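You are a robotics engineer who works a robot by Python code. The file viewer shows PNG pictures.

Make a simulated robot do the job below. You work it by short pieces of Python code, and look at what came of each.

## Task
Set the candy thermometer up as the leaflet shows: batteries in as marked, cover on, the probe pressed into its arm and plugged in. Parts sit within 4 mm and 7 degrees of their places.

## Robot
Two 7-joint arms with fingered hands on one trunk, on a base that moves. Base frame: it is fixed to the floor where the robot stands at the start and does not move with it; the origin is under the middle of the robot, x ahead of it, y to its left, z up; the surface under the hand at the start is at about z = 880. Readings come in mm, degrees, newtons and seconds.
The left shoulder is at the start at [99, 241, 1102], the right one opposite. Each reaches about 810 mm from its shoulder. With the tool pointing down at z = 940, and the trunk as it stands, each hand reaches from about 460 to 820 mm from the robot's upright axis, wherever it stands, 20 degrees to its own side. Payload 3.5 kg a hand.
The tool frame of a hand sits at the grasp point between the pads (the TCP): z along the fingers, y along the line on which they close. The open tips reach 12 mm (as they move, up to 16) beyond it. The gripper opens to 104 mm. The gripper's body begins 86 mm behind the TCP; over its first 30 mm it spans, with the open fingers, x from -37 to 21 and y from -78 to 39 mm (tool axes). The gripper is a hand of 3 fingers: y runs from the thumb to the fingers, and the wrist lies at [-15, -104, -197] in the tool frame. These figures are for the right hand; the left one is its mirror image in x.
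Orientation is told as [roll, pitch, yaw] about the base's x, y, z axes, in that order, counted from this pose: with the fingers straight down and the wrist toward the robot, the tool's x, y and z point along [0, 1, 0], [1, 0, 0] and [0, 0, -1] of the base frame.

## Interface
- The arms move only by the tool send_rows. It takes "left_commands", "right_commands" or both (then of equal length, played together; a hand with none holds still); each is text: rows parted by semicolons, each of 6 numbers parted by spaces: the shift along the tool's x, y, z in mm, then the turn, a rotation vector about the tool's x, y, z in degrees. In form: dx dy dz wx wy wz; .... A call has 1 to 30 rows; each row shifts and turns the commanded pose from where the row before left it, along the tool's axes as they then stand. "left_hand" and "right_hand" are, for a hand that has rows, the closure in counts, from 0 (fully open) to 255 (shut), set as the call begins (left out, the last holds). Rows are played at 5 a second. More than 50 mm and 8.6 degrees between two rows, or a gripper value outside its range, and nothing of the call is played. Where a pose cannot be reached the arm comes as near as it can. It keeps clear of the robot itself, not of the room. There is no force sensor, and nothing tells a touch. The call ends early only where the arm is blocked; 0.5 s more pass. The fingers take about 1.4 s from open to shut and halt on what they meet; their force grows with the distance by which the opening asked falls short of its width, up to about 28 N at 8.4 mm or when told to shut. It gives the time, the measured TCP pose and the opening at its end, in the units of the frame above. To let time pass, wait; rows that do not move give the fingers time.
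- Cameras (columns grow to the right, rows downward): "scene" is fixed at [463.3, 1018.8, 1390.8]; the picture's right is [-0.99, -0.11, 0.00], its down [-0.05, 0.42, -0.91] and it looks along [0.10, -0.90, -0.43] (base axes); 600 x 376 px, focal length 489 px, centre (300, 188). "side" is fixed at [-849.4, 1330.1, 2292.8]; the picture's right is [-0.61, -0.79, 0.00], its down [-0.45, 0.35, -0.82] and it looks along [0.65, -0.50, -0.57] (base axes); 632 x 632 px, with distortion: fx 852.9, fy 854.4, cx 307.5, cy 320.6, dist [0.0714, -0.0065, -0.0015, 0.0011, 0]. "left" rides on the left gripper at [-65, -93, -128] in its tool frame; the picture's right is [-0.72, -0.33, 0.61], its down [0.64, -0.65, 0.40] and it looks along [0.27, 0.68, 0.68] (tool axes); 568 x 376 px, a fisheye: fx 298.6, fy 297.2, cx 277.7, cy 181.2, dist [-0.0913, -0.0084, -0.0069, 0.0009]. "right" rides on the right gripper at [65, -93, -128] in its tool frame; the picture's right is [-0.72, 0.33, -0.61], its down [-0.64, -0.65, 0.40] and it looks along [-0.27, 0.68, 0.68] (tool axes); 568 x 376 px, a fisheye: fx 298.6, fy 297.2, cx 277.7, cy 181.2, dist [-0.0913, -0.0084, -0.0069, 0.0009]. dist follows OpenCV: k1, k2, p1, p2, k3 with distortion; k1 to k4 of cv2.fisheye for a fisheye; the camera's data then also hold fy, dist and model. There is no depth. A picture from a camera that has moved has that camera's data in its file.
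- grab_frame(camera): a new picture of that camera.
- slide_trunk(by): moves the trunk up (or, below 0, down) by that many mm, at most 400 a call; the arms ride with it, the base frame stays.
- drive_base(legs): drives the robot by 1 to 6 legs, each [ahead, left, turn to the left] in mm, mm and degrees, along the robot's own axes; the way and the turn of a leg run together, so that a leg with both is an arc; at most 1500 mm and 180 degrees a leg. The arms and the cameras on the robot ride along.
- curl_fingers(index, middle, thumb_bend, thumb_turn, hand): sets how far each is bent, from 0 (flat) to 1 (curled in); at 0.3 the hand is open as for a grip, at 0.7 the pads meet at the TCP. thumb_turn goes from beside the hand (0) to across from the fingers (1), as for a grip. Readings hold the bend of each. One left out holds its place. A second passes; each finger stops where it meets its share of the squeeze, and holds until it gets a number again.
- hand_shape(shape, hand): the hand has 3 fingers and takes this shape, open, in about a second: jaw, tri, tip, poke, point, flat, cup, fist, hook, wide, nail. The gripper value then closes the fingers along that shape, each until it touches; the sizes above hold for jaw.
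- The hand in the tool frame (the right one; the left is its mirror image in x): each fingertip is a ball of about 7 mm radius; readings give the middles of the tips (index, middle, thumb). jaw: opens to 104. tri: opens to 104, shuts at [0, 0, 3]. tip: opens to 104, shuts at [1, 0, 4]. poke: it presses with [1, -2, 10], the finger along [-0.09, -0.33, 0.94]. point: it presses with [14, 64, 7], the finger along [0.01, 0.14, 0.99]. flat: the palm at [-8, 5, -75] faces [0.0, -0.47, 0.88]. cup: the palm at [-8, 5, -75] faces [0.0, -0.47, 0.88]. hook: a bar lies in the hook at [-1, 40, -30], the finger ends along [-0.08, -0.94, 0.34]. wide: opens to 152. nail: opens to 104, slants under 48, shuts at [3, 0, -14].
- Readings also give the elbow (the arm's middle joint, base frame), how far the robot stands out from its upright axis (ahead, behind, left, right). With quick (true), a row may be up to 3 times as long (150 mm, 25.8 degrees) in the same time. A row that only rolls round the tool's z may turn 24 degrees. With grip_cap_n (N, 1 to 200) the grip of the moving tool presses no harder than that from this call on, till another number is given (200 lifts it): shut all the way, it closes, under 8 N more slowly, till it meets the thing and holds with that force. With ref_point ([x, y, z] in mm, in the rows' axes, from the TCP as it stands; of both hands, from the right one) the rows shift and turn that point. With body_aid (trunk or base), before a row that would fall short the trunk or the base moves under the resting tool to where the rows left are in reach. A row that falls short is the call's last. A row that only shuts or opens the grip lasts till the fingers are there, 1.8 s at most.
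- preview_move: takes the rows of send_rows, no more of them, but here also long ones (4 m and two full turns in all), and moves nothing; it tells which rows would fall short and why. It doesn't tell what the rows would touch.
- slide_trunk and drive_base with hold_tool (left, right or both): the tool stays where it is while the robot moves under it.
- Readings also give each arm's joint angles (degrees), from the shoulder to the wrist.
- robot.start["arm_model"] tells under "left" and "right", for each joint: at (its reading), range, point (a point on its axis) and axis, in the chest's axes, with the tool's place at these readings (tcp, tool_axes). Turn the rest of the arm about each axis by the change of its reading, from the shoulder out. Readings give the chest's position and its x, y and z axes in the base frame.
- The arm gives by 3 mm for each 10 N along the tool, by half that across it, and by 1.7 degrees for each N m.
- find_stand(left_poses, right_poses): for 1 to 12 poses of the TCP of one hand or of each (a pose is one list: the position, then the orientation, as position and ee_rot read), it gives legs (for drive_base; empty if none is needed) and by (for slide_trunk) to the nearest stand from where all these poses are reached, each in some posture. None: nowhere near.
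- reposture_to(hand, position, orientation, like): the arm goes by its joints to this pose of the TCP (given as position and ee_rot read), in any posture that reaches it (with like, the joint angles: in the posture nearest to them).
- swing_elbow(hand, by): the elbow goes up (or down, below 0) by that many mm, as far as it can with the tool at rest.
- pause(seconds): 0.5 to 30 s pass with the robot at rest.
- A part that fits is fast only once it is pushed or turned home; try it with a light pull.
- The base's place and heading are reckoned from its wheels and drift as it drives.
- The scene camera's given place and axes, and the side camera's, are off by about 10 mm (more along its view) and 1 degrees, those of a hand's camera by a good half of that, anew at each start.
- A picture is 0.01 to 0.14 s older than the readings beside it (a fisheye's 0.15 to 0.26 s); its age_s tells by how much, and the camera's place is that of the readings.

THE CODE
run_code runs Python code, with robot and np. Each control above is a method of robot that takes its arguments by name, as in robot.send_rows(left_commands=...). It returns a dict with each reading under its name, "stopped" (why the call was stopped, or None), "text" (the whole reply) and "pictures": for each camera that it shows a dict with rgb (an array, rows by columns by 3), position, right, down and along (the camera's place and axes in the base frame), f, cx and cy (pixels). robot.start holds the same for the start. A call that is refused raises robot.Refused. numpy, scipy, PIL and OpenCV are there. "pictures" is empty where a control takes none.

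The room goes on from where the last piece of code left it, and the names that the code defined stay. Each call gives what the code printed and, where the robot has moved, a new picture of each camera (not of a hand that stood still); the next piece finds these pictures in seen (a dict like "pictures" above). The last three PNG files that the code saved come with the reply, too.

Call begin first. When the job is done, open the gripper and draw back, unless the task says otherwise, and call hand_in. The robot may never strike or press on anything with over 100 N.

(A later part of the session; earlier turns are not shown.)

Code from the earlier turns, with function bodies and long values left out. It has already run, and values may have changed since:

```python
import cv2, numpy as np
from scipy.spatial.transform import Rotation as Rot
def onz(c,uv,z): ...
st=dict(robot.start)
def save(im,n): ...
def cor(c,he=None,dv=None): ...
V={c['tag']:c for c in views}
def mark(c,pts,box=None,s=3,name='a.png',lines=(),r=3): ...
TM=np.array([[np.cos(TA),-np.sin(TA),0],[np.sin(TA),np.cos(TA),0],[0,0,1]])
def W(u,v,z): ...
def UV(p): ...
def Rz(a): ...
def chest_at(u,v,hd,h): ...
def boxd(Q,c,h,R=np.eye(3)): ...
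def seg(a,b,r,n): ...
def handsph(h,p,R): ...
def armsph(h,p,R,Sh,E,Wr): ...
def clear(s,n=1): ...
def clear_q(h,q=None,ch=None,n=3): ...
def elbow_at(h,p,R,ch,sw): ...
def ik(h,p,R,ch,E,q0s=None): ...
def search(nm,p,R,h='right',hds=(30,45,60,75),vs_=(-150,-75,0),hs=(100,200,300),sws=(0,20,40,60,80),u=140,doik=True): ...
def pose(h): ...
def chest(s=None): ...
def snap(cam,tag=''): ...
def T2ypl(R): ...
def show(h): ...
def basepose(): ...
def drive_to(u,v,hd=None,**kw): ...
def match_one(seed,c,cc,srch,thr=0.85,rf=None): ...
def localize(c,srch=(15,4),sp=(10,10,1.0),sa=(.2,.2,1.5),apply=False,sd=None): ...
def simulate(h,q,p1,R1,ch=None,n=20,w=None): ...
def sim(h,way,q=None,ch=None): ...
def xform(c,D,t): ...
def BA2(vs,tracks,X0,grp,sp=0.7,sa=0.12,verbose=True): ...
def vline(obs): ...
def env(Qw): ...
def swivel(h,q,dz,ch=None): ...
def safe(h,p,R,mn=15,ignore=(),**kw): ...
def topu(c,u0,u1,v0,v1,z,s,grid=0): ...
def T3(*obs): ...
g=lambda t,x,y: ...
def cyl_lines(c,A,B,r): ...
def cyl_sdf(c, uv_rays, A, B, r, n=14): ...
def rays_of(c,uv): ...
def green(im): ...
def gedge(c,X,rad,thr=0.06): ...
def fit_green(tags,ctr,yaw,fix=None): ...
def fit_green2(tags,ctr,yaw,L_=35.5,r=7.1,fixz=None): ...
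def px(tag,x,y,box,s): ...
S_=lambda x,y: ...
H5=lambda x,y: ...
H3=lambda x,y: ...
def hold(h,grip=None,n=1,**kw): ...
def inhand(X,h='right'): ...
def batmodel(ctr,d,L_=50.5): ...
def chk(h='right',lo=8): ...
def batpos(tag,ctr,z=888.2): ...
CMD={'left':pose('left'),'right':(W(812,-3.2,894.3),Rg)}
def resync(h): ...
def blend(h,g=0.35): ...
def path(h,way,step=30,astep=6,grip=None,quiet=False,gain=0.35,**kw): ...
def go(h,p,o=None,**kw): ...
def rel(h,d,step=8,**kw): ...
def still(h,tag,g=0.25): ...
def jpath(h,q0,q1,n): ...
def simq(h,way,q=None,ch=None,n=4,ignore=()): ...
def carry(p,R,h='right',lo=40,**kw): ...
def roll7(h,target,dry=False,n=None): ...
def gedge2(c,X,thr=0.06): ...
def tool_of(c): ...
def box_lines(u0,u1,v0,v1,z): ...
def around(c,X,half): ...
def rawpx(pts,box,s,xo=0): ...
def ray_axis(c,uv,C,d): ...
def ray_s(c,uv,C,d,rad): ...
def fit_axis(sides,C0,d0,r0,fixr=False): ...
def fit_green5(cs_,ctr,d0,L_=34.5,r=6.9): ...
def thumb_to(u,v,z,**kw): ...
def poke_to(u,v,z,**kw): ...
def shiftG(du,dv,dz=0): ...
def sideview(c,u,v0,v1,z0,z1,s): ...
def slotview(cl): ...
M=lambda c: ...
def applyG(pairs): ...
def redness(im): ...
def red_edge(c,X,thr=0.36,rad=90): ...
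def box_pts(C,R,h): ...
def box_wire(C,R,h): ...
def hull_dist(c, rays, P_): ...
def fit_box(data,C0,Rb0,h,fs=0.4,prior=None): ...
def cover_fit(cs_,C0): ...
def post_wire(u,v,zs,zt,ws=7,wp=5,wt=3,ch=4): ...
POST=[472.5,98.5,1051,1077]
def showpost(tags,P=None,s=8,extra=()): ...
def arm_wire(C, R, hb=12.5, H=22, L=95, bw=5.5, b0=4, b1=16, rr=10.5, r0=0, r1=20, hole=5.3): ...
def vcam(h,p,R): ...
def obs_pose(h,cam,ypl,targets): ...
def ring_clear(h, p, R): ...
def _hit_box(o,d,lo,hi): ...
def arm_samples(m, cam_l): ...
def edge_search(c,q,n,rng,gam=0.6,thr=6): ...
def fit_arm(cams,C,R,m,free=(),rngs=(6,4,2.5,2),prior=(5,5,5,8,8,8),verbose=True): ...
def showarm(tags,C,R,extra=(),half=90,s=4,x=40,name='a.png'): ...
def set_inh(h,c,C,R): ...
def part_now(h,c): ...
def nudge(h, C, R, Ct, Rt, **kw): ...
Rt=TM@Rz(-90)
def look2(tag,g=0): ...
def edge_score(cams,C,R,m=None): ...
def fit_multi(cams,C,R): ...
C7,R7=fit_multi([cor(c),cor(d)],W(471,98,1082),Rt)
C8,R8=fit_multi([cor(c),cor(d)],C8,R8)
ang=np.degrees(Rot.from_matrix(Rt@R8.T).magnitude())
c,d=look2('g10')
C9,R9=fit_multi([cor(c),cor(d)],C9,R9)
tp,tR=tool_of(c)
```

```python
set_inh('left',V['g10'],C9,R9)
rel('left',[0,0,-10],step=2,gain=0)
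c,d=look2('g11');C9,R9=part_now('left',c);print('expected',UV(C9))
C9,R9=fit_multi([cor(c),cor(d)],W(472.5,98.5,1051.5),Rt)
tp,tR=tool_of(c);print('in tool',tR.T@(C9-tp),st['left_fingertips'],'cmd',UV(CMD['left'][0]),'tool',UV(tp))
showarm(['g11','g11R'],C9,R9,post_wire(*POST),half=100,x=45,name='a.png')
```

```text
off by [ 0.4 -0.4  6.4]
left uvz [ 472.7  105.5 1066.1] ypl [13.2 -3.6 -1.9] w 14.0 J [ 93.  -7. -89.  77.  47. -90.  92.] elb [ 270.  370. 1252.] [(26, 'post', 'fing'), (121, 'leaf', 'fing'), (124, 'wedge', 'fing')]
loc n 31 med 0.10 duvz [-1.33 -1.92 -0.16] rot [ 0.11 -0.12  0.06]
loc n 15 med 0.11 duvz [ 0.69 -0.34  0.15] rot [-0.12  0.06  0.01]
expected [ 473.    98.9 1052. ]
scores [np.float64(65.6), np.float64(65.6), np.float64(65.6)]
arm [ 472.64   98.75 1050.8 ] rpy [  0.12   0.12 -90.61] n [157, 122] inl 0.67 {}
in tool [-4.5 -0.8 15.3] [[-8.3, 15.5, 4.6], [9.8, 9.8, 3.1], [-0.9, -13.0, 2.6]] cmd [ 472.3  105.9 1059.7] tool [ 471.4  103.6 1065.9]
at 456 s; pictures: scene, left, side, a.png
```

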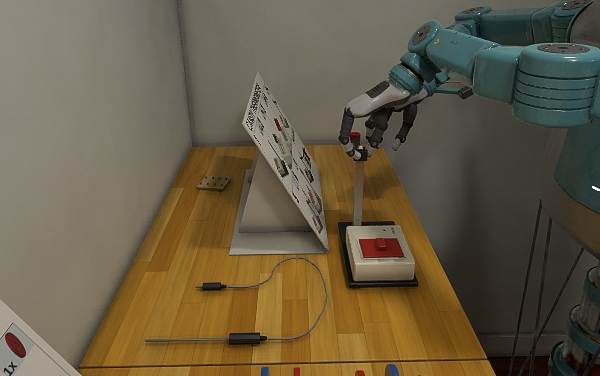

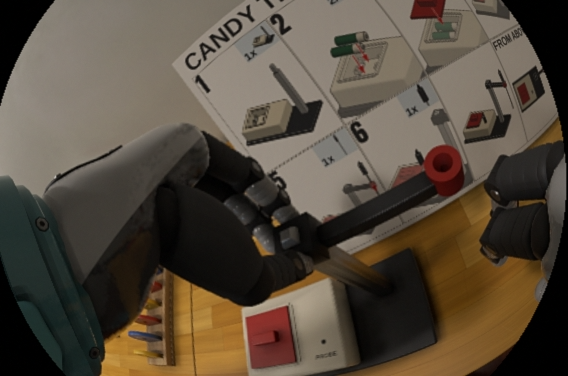

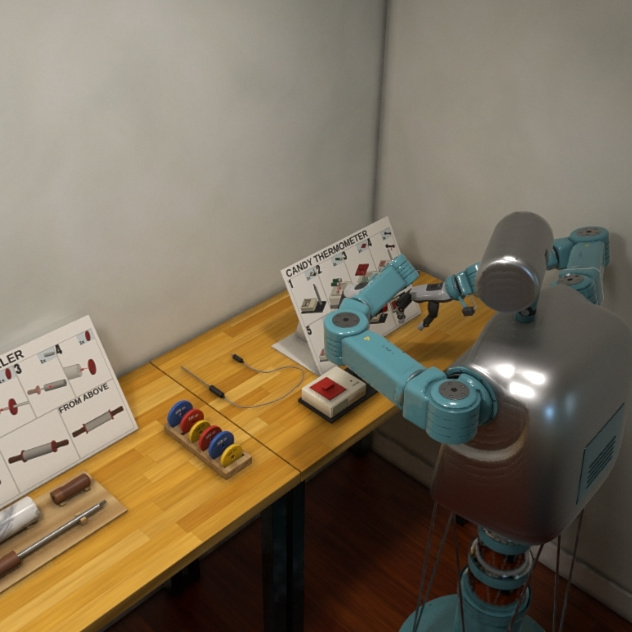

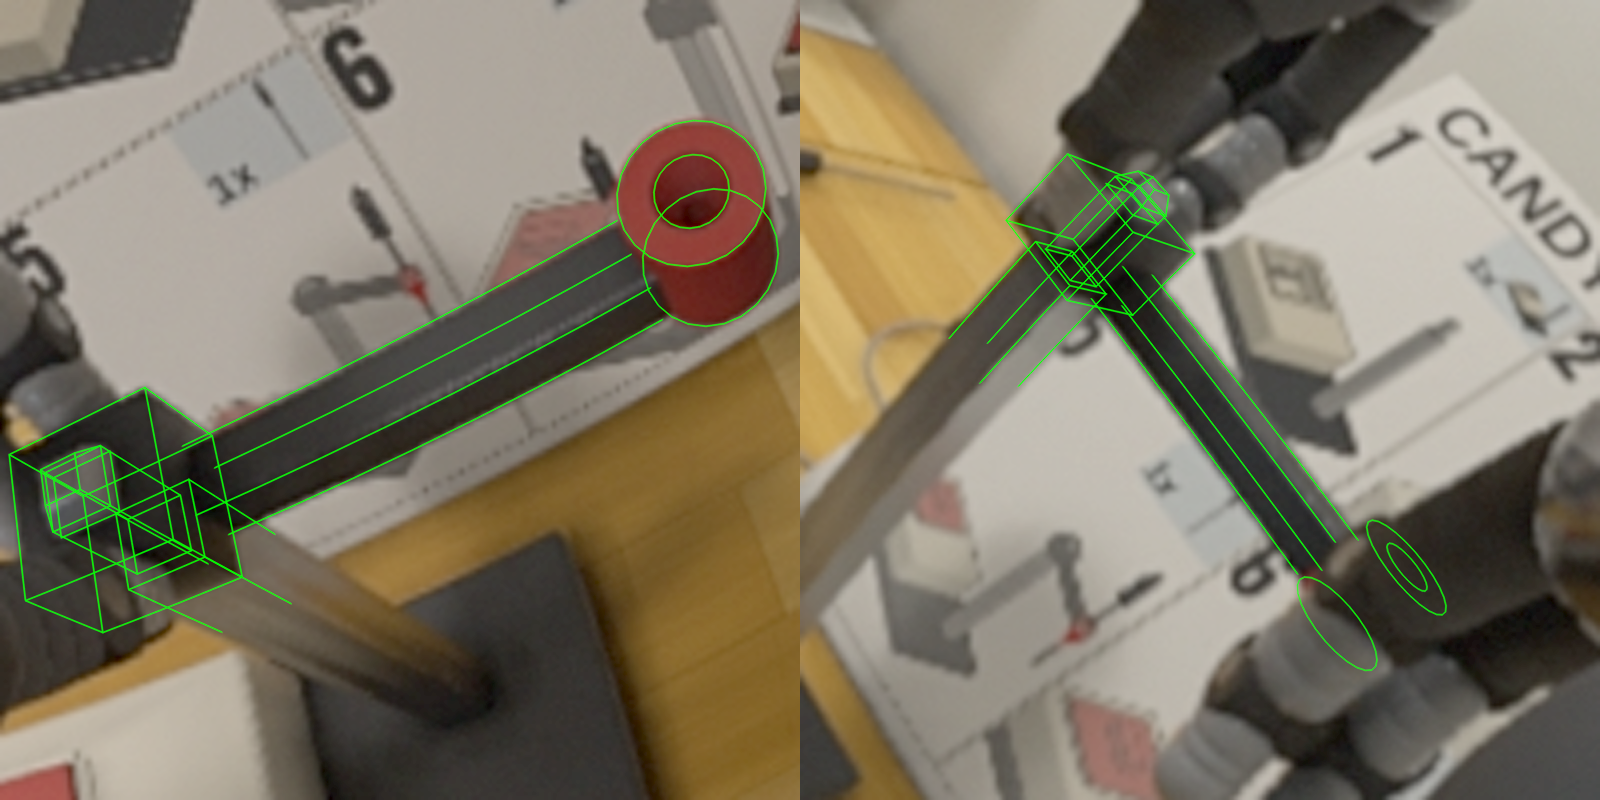

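```python
rel('left',[0,0,-2.5],step=1.5,gain=0)
hold('left',n=2)
rel('left',[0,0,9],step=3,gain=0)
c,d=look2('g12');C9,R9=fit_multi([cor(c),cor(d)],W(472.5,98.5,1051),Rt)
tp,tR=tool_of(c);print('cmd',UV(CMD['left'][0]),'tool',UV(tp))
rel('left',[0,0,2.5],step=1.5,gain=0)
c,d=look2('g13');C9,R9=fit_multi([cor(c),cor(d)],W(472.5,98.5,1051),Rt)
tp,tR=tool_of(c);print('cmd',UV(CMD['left'][0]),'tool',UV(tp))
showarm(['g13','g13R'],C9,R9,post_wire(*POST),half=100,x=45,name='a.png')
```

```text
off by [ 0.3 -0.5  8.6]
left uvz [ 472.6  105.4 1065.8] ypl [13.2 -3.7 -2. ] w 14.1 J [ 93.  -7. -89.  77.  47. -90.  92.] elb [ 270.  370. 1252.] [(26, 'post', 'fing'), (121, 'leaf', 'fing'), (125, 'wedge', 'fing')]
left w 14.4 [[-8.3, 15.5, 4.6], [9.8, 9.8, 3.1], [-0.9, -13.0, 2.6]]
left uvz [ 471.3  106.3 1067.2] ypl [13.1 -3.4 -1.7] w 14.0 J [ 93.  -7. -89.  77.  47. -91.  92.] elb [ 270.  370. 1252.] [(27, 'post', 'fing'), (120, 'leaf', 'fing'), (123, 'wedge', 'fing')]
loc n 31 med 0.09 duvz [-0.3  -0.9   0.36] rot [ 0.08 -0.18  0.06]
loc n 15 med 0.14 duvz [0.48 0.4  0.49] rot [-0.09  0.03  0.02]
scores [np.float64(65.5), np.float64(65.5), np.float64(65.5)]
arm [ 472.36   98.88 1051.  ] rpy [  0.54   0.41 -90.41] n [158, 125] inl 0.67 {}
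cmd [ 472.3  105.9 1066.2] tool [ 471.   105.6 1067.5]
left uvz [ 472.4  106.1 1068.9] ypl [13.2 -3.3 -1.7] w 14.6 J [ 93.  -7. -88.  77.  47. -91.  92.] elb [ 273.  366. 1253.] [(28, 'post', 'fing'), (120, 'leaf', 'fing'), (124, 'wedge', 'fing')]
loc n 31 med 0.08 duvz [-0.08 -0.68 -0.99] rot [ 0.04 -0.09  0.1 ]
loc n 15 med 0.11 duvz [0.43 0.34 0.42] rot [-0.09  0.04  0.04]
scores [np.float64(66.5), np.float64(66.5), np.float64(66.4)]
arm [ 472.11   98.94 1053.07] rpy [  0.54   1.78 -89.91] n [163, 130] inl 0.64 {}
cmd [ 472.3  105.9 1068.7] tool [ 472.5  105.4 1068.1]
at 460 s; pictures: scene, side, a.png
```

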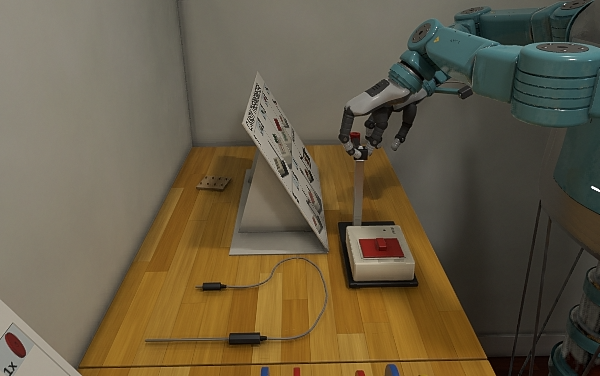

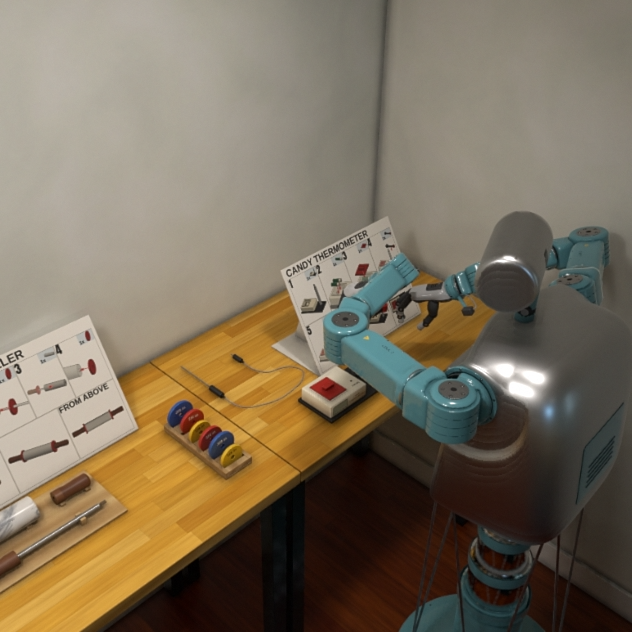

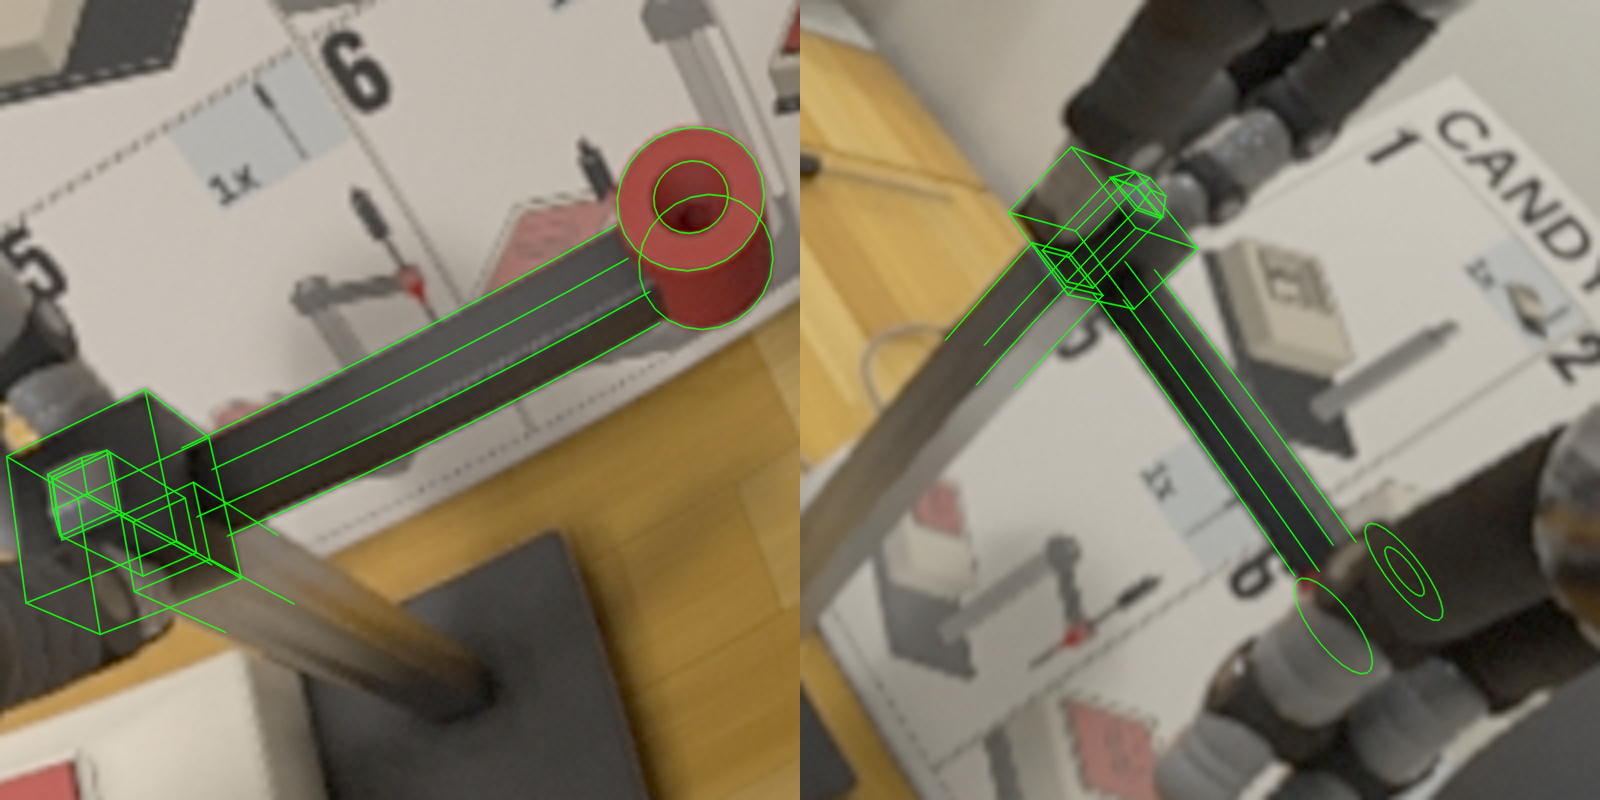

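```python
a=V['g12R']['rgb'].astype(float);b=V['g13R']['rgb'].astype(float)
df=np.clip(128+3*(b-a).mean(2),0,255).astype(np.uint8)[0:260,40:380]
save(cv2.resize(np.dstack([df]*3),None,fx=4,fy=4,interpolation=cv2.INTER_CUBIC),'a.png')
ims=[]
for t in('g11','g12','g13'):
    cc=cor(V[t]);im=mark(cc,[],around(cc,W(472.5,98.5,1070),32),8,None);ims.append((255*(im/255.)**0.6).astype(np.uint8))
ims2=[]
for t in('g11R','g12R','g13R'):
    cc=cor(V[t]);im=mark(cc,[],(215,45,279,109),8,None);ims2.append((255*(im/255.)**0.6).astype(np.uint8))
save(np.vstack([np.hstack(ims),np.hstack(ims2)]),'b.png')
```

```text
at 460 s; pictures: a.png, b.png
```

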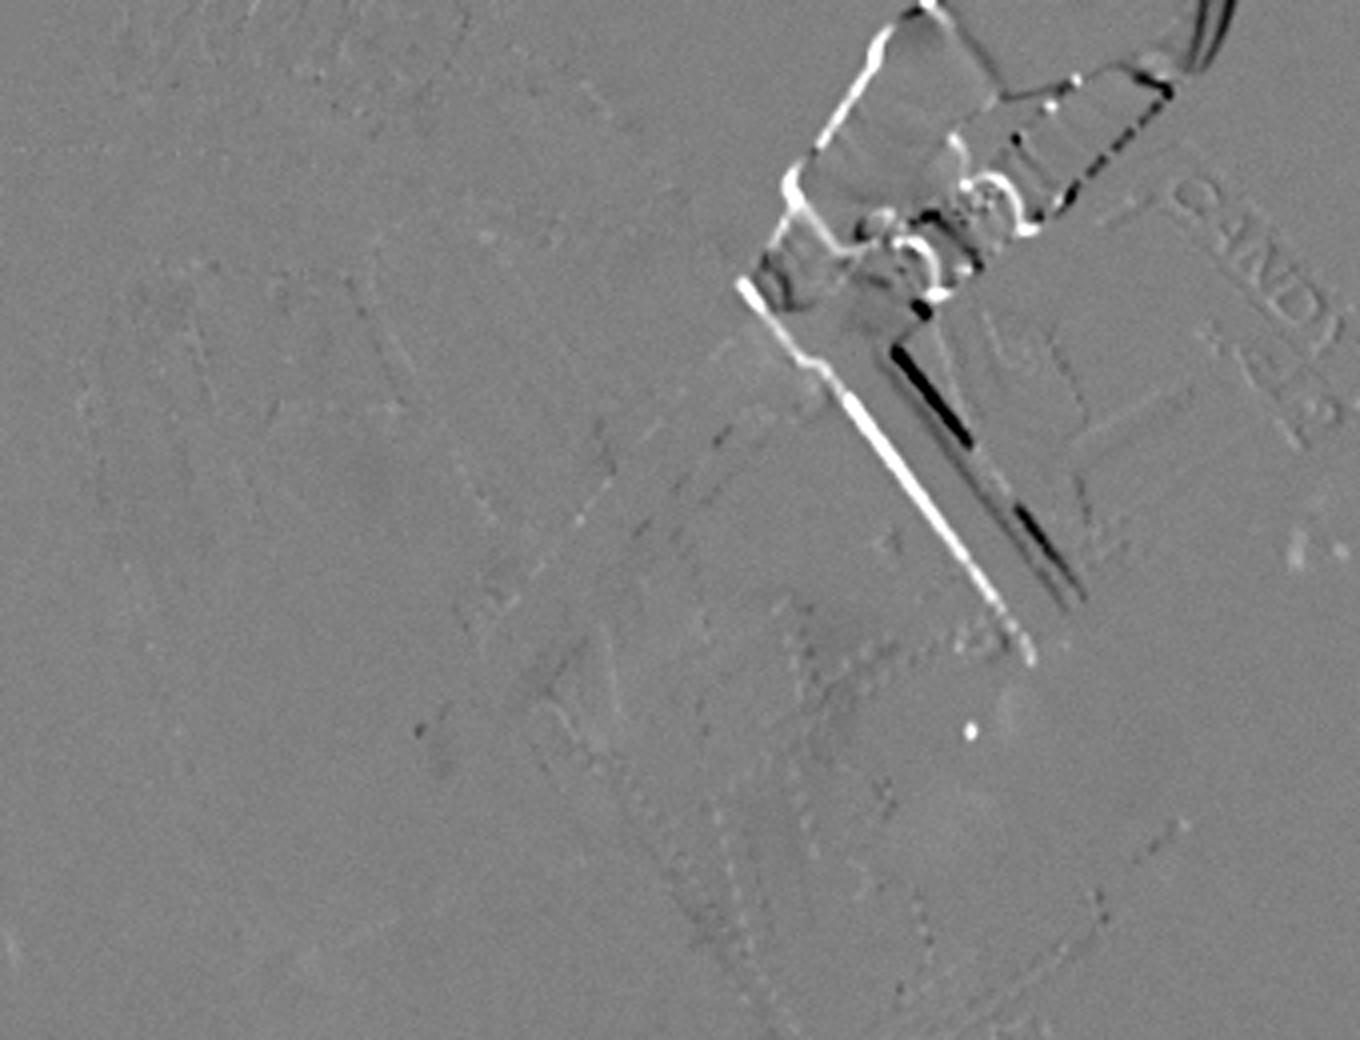

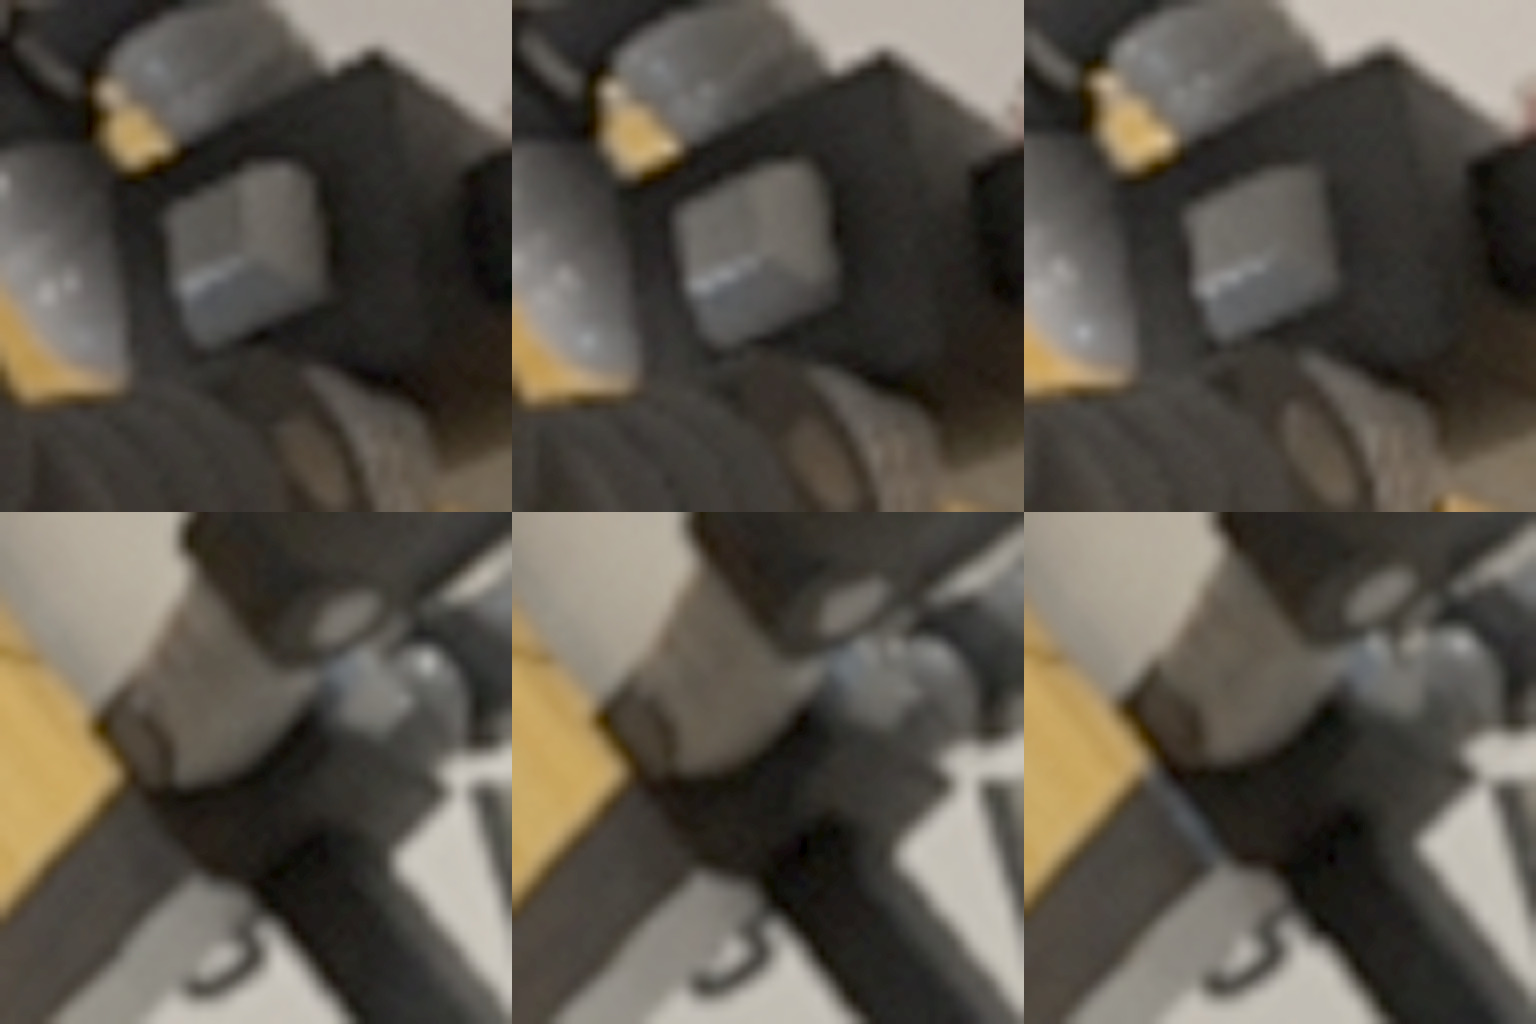

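```python
rel('left',[0,0,-15.5],step=2.5,gain=0)
hold('left',n=3)
c,d=look2('g14');C9,R9=fit_multi([cor(c),cor(d)],W(472.5,98.5,1051),Rt)
tp,tR=tool_of(c);print('cmd',UV(CMD['left'][0]),'tool',UV(tp))
z0=UV(tp)[2]
rel('left',[0,0,z0-UV(CMD['left'][0])[2]+0.3],step=3,gain=0)
c,d=look2('g15');C9,R9=fit_multi([cor(c),cor(d)],W(472.5,98.5,1051),Rt)
tp,tR=tool_of(c);print('cmd',UV(CMD['left'][0]),'tool',UV(tp))
rel('left',[0,0,2.2],step=1.5,gain=0)
c,d=look2('g16');C9,R9=fit_multi([cor(c),cor(d)],W(472.5,98.5,1051),Rt)
tp,tR=tool_of(c);print('cmd',UV(CMD['left'][0]),'tool',UV(tp))
ims=[];ims2=[]
for t in('g14','g15','g16'):
    cc=cor(V[t]);im=mark(cc,[],around(cc,W(472.5,98.5,1070),32),8,None);ims.append((255*(im/255.)**0.6).astype(np.uint8))
    cc=cor(V[t+'R']);im=mark(cc,[],(215,45,279,109),8,None);ims2.append((255*(im/255.)**0.6).astype(np.uint8))
save(np.vstack([np.hstack(ims),np.hstack(ims2)]),'b.png')
```

```text
off by [-1.7 -0.4 10.5]
left uvz [ 470.6  105.4 1063.7] ypl [13.1 -3.9 -2.4] w 15.7 J [ 92.  -6. -89.  78.  46. -90.  92.] elb [ 272.  367. 1247.] [(25, 'post', 'fing'), (119, 'leaf', 'fing'), (123, 'wedge', 'fing')]
left w 15.8 [[-4.2, 16.0, 4.0], [10.6, 9.9, 1.0], [0.5, -13.8, 2.0]]
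loc n 30 med 0.07 duvz [-0.27 -2.38 -1.32] rot [ 0.08 -0.2   0.05]
loc n 16 med 0.16 duvz [0.81 1.61 0.69] rot [ 0.    0.08 -0.01]
scores [np.float64(65.4), np.float64(65.4), np.float64(65.4)]
arm [ 472.57   98.91 1050.66] rpy [  0.24   0.15 -89.5 ] n [158, 114] inl 0.67 {}
cmd [ 472.3  105.9 1053.2] tool [ 470.2  103.1 1062.1]
left uvz [ 470.6  105.4 1064.1] ypl [13.  -3.5 -2. ] w 15.6 J [ 92.  -7. -88.  77.  47. -90.  92.] elb [ 271.  366. 1252.] [(25, 'post', 'fing'), (119, 'leaf', 'fing'), (122, 'wedge', 'fing')]
loc n 30 med 0.08 duvz [-1.41 -1.39 -1.48] rot [ 0.07 -0.1   0.07]
loc n 16 med 0.17 duvz [1.33 1.64 0.06] rot [-0.07  0.21  0.08]
scores [np.float64(65.7), np.float64(65.7), np.float64(65.7)]
arm [ 472.7    98.99 1050.94] rpy [  0.03   0.18 -89.16] n [163, 116] inl 0.7 {}
cmd [ 472.3  105.9 1062.4] tool [ 469.2  104.  1062.6]
left uvz [ 470.9  104.9 1064.4] ypl [13.  -3.5 -1.8] w 15.6 J [ 92.  -7. -88.  77.  47. -91.  92.] elb [ 271.  366. 1252.] [(25, 'post', 'fing'), (119, 'leaf', 'fing'), (122, 'wedge', 'fing')]
loc n 30 med 0.09 duvz [-1.4  -1.46 -1.51] rot [ 0.07 -0.1   0.08]
loc n 16 med 0.17 duvz [1.25 1.65 0.03] rot [-0.07  0.19  0.07]
scores [np.float64(66.0), np.float64(66.0), np.float64(66.0)]
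arm [ 472.66   98.95 1050.97] rpy [ -0.08   0.32 -88.92] n [158, 117] inl 0.69 {}
cmd [ 472.3  105.9 1064.6] tool [ 469.5  103.4 1062.9]
at 465 s; pictures: scene, left, side, b.png
```

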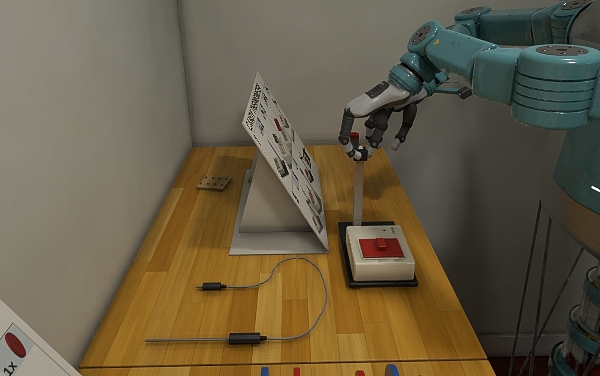

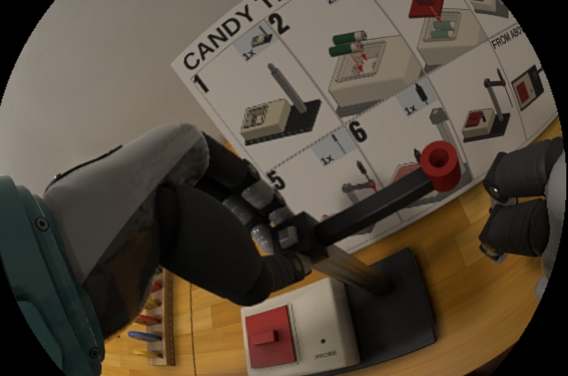

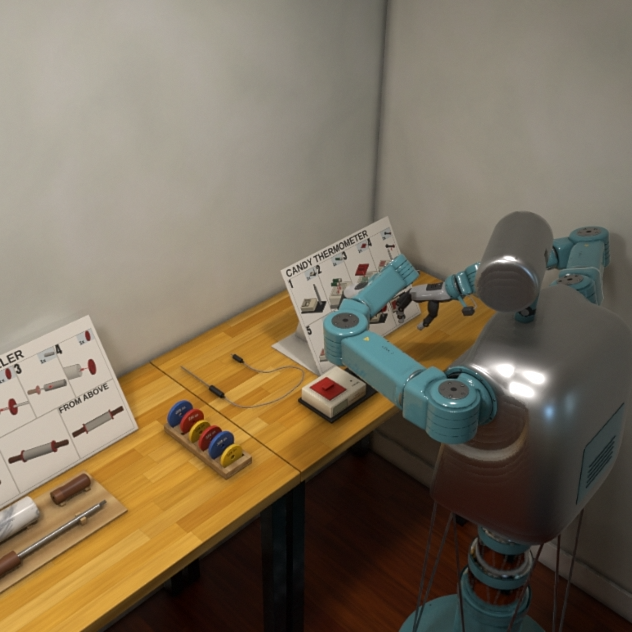

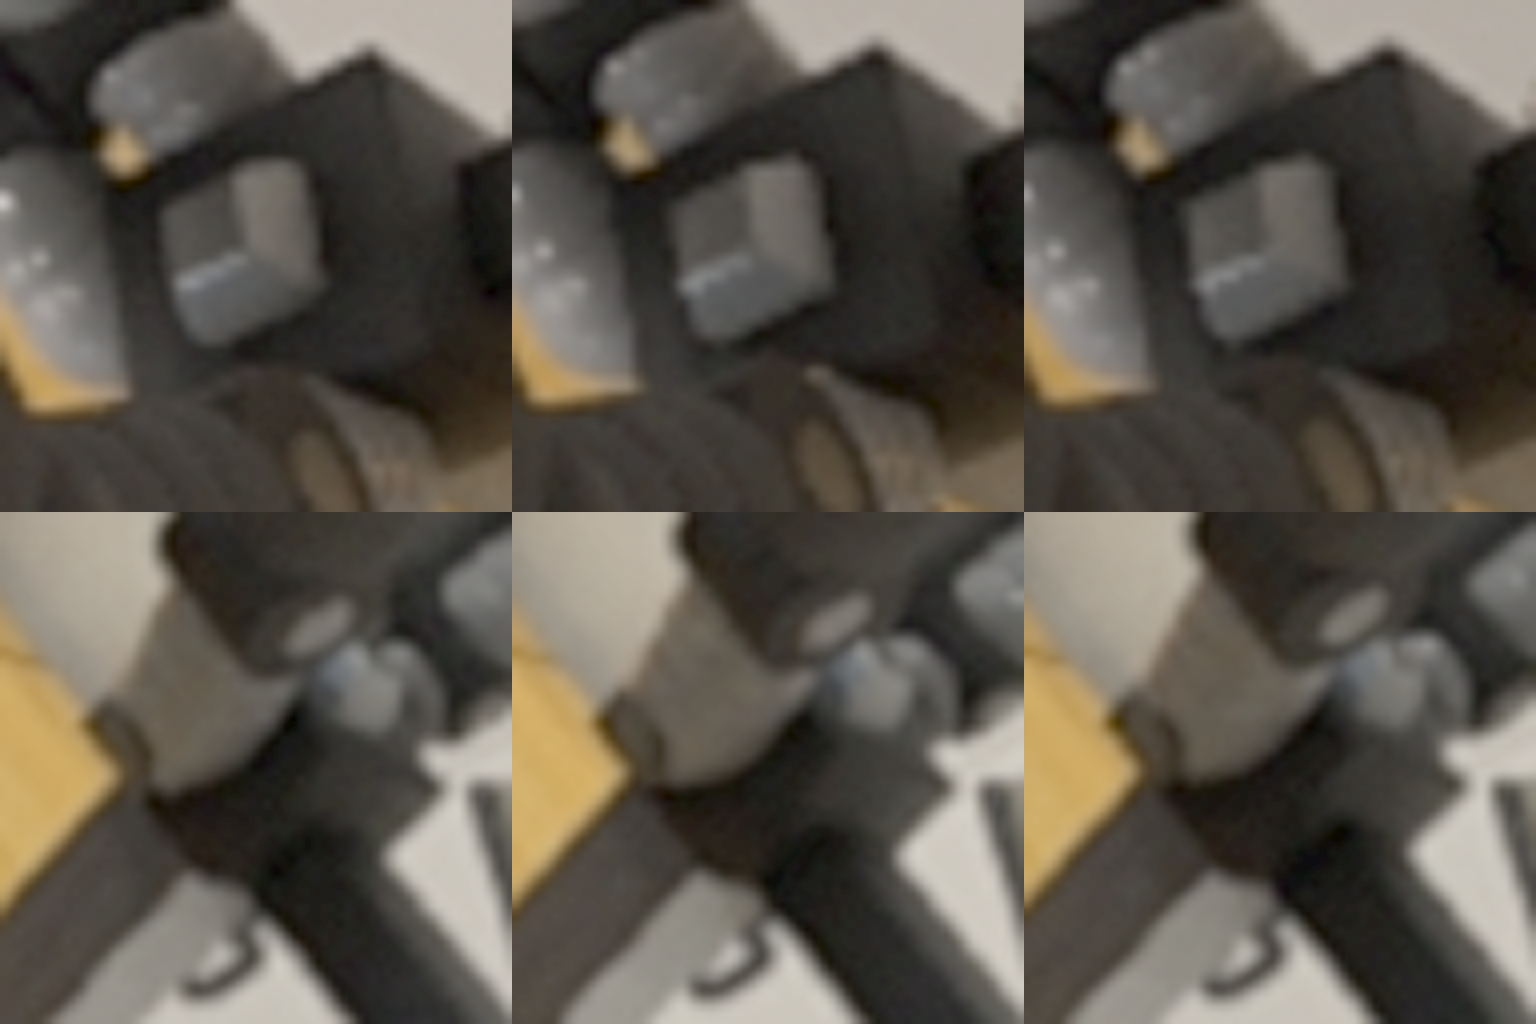

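```python
rel('left',[0,0,2.0],step=1.0,gain=0)
c,d=look2('g17');C9,R9=fit_multi([cor(c),cor(d)],W(472.5,98.5,1051),Rt)
tp,tR=tool_of(c);print('cmd',UV(CMD['left'][0]),'tool',UV(tp))
a=V['g16R']['rgb'].astype(float);b=V['g17R']['rgb'].astype(float)
df=np.clip(128+3*(b-a).mean(2),0,255).astype(np.uint8)[0:260,40:380]
save(cv2.resize(np.dstack([df]*3),None,fx=3,fy=3,interpolation=cv2.INTER_CUBIC),'a.png')
```

```text
left uvz [ 471.   106.6 1065.3] ypl [12.9 -3.2 -1.7] w 15.6 J [ 92.  -6. -88.  78.  47. -91.  92.] elb [ 272.  368. 1251.] [(26, 'post', 'fing'), (120, 'leaf', 'fing'), (124, 'wedge', 'fing')]
loc n 30 med 0.08 duvz [-0.59 -1.52 -1.13] rot [ 0.09 -0.12 -0.05]
loc n 16 med 0.17 duvz [0.93 1.61 0.09] rot [-0.13  0.09  0.08]
scores [np.float64(66.5), np.float64(66.5), np.float64(66.5)]
arm [ 472.42   98.87 1051.25] rpy [ -0.28   0.92 -87.39] n [156, 117] inl 0.68 {}
cmd [ 472.3  105.9 1066.6] tool [ 470.4  105.1 1064.2]
at 466 s; pictures: scene, side, a.png
```

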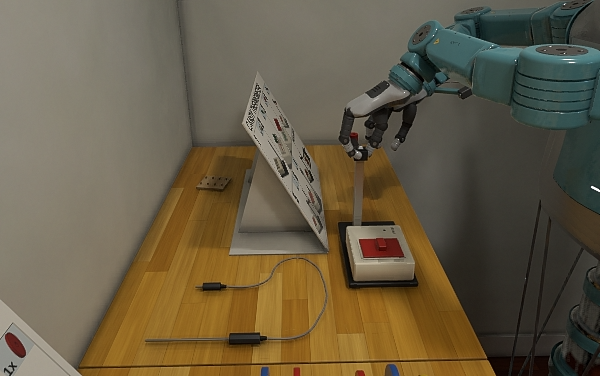

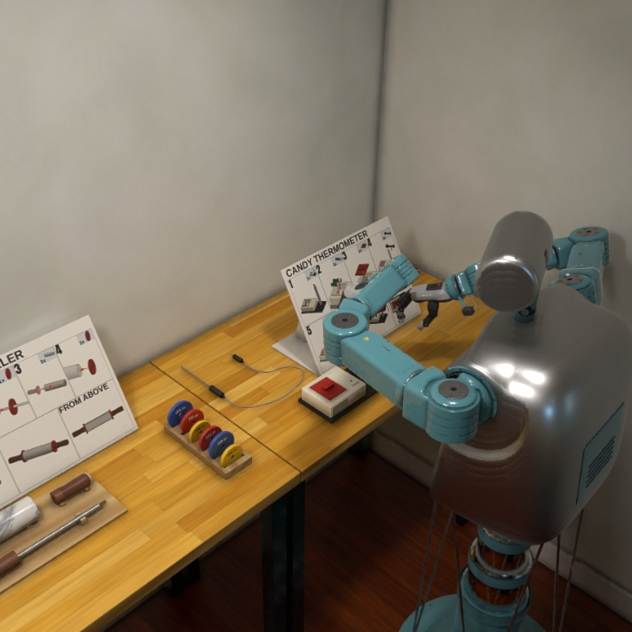

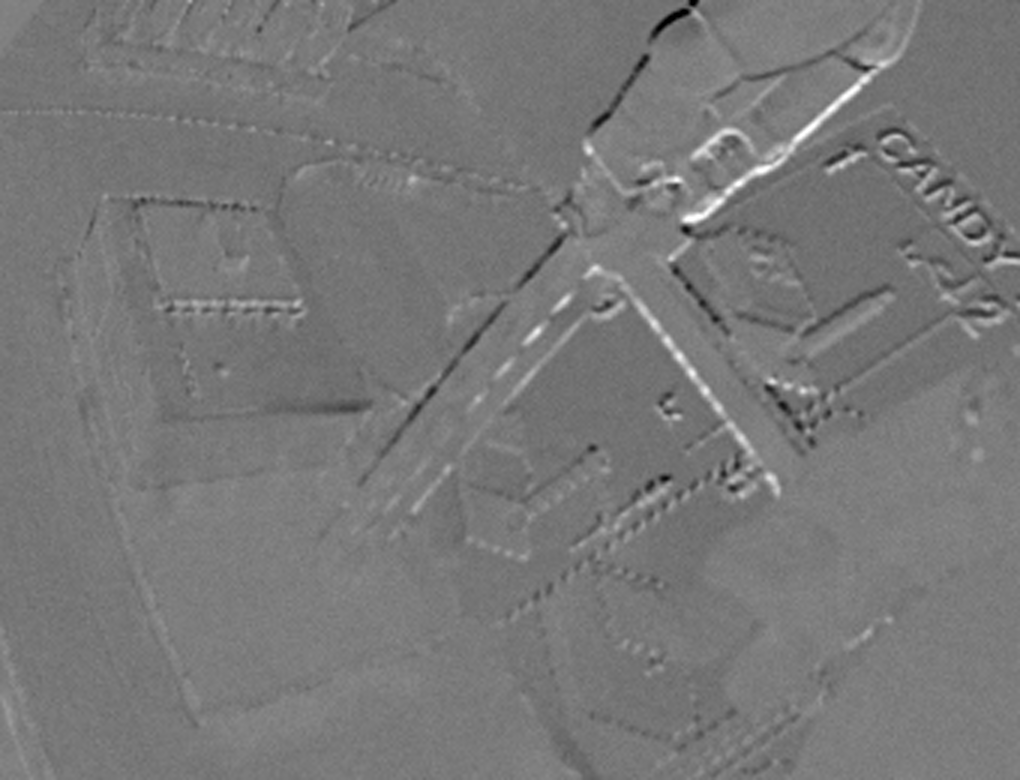

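```python
p,Rc=CMD['left'];D=Rz(-1.5);Cc=W(472.5,98.7,1060)
go('left',Cc+D@(p-Cc)+TM@np.array([-1.0,-0.5,-6]),D@Rc,step=2,gain=0)
rel('left',[0,0,2],gain=0)
hold('left',140,n=4)
rel('left',[0,0,45],step=9,gain=0.3)
c,d=look2('g18',0.3);CA,RA=fit_multi([cor(c),cor(d)],W(472.5,98.5,1051),Rt)
print('ring top',UV(CA+RA@np.array([95.1,0,17.8])))
showarm(['g18','g18R'],CA,RA,post_wire(*POST),half=100,x=45,name='a.png')
```

```text
off by [-1.9  0.6  3.9]
left uvz [ 469.6  105.9 1064.5] ypl [12.  -3.5 -2. ] w 14.6 J [ 92.  -6. -88.  78.  46. -90.  91.] elb [ 272.  371. 1249.] [(25, 'post', 'fing'), (120, 'leaf', 'fing'), (124, 'wedge', 'fing')]
left uvz [ 469.6  105.5 1064.6] ypl [12.  -3.5 -1.9] w 14.4 J [ 92.  -6. -88.  78.  46. -90.  91.] elb [ 272.  371. 1249.] [(25, 'post', 'fing'), (120, 'leaf', 'fing'), (123, 'wedge', 'fing')]
left w 45.8 [[-5.7, 29.8, 3.9], [11.3, 30.3, 3.6], [-0.5, -32.2, 3.5]]
left uvz [ 470.2  105.6 1106.3] ypl [11.7 -3.1 -1.8] w 45.8 J [ 96.  -6. -85.  78.  50. -93.  88.] elb [ 271.  371. 1272.] [(62, 'post', 'fing'), (140, 'leaf', 'fing'), (144, 'wedge', 'fing')]
loc n 43 med 0.09 duvz [ 0.46 -1.25  0.14] rot [ 0.1  -0.24 -0.01]
loc n 15 med 0.17 duvz [0.8  1.76 0.11] rot [-0.18  0.07  0.03]
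scores [np.float64(69.6), np.float64(69.6), np.float64(69.6)]
arm [ 472.88   99.01 1051.1 ] rpy [ -0.05   1.82 -89.46] n [182, 131] inl 0.74 {}
ring top [ 473.8    3.4 1065.9]
at 472 s; pictures: scene, left, side, a.png
```

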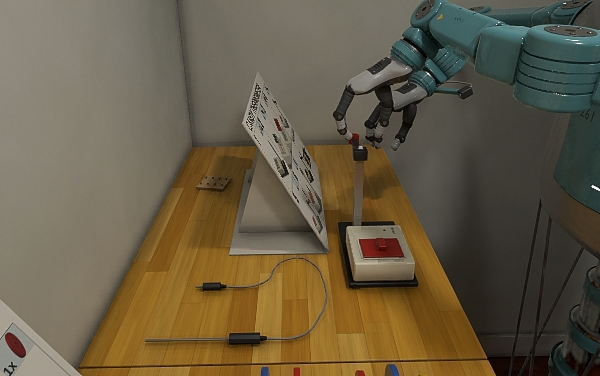

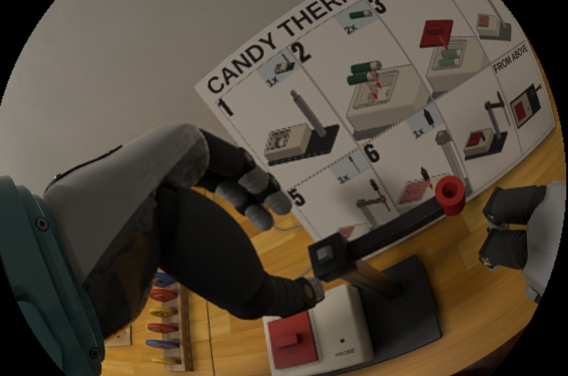

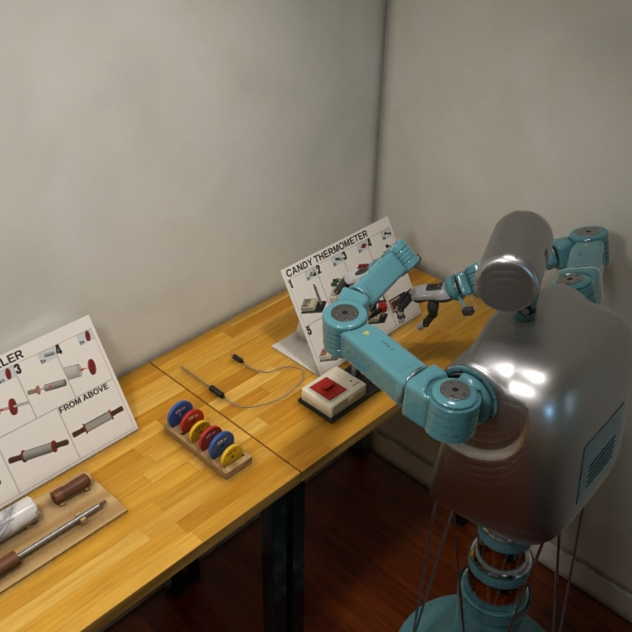

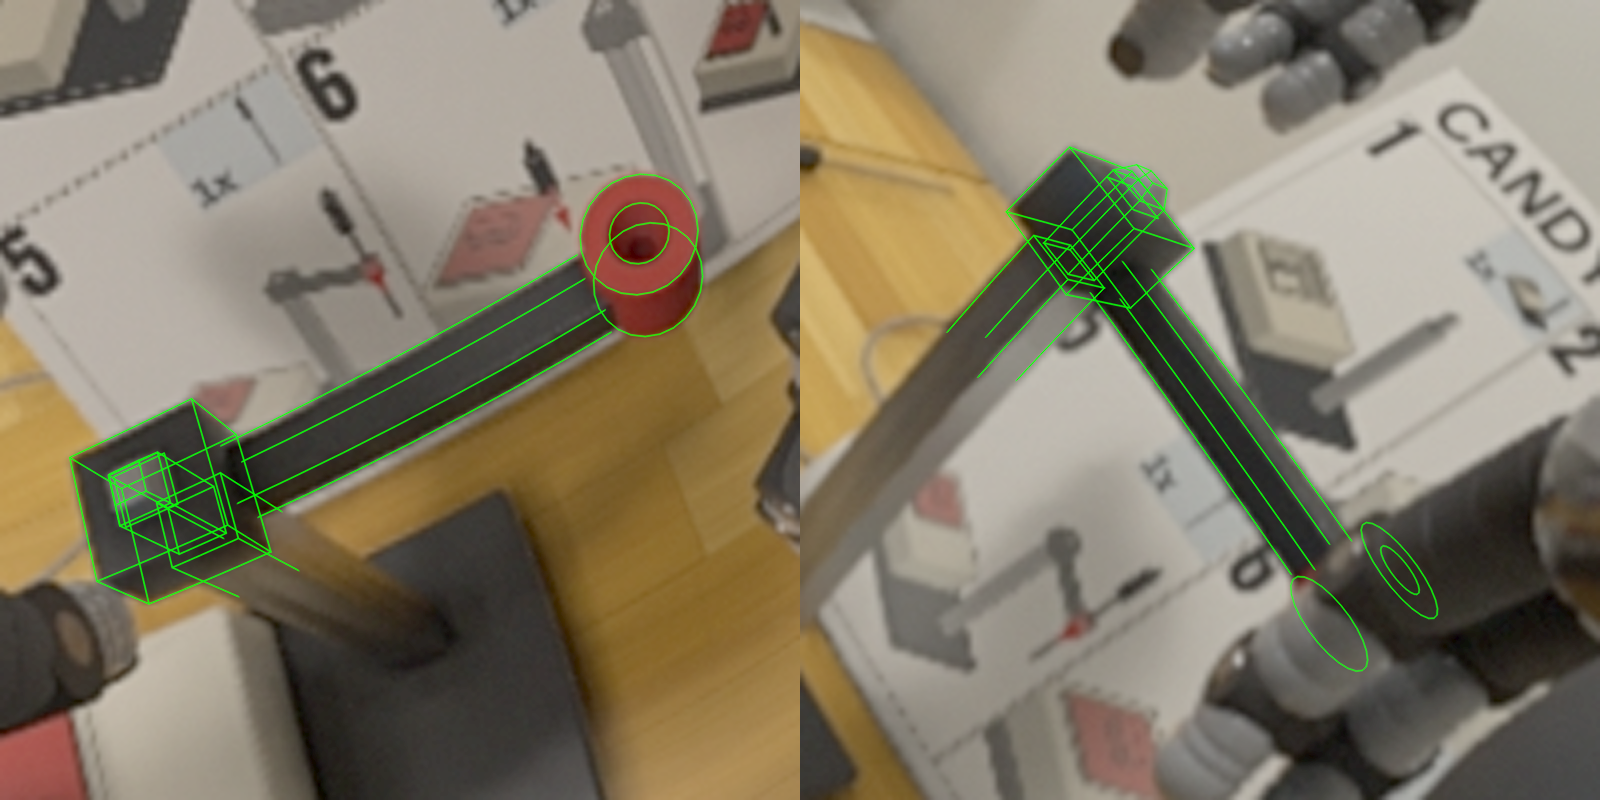

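```python
sd=V['sd10']
try: sdc=cor(sd)
except Exception as e: sdc=sd;print('raw',e)
for nm,px,z in[('leaf2 bottom right',(138,431),881),('leaf2 top right',(90,316),1145),('leaf1 bottom left',(317,373),881),('leaf1 top left',(280,268),1145),('board',(127,509),885)]:
    print(nm,UV(onz(sdc,np.array(px,float),z)).round())
save(topu(cor(V['l10']),500,830,150,480,884,3,20),'a.png')
sc=snap('scene','s11')
try: scc=cor(sc)
except Exception as e: scc=sc
save(topu(scc,500,830,150,480,884,3,20),'b.png')
```

```text
leaf2 bottom right [696. 632. 881.]
leaf2 top right [ 844.  629. 1145.]
leaf1 bottom left [552. 160. 881.]
leaf1 top left [ 693.  160. 1145.]
board [504. 796. 885.]
at 472 s; pictures: a.png, b.png
```

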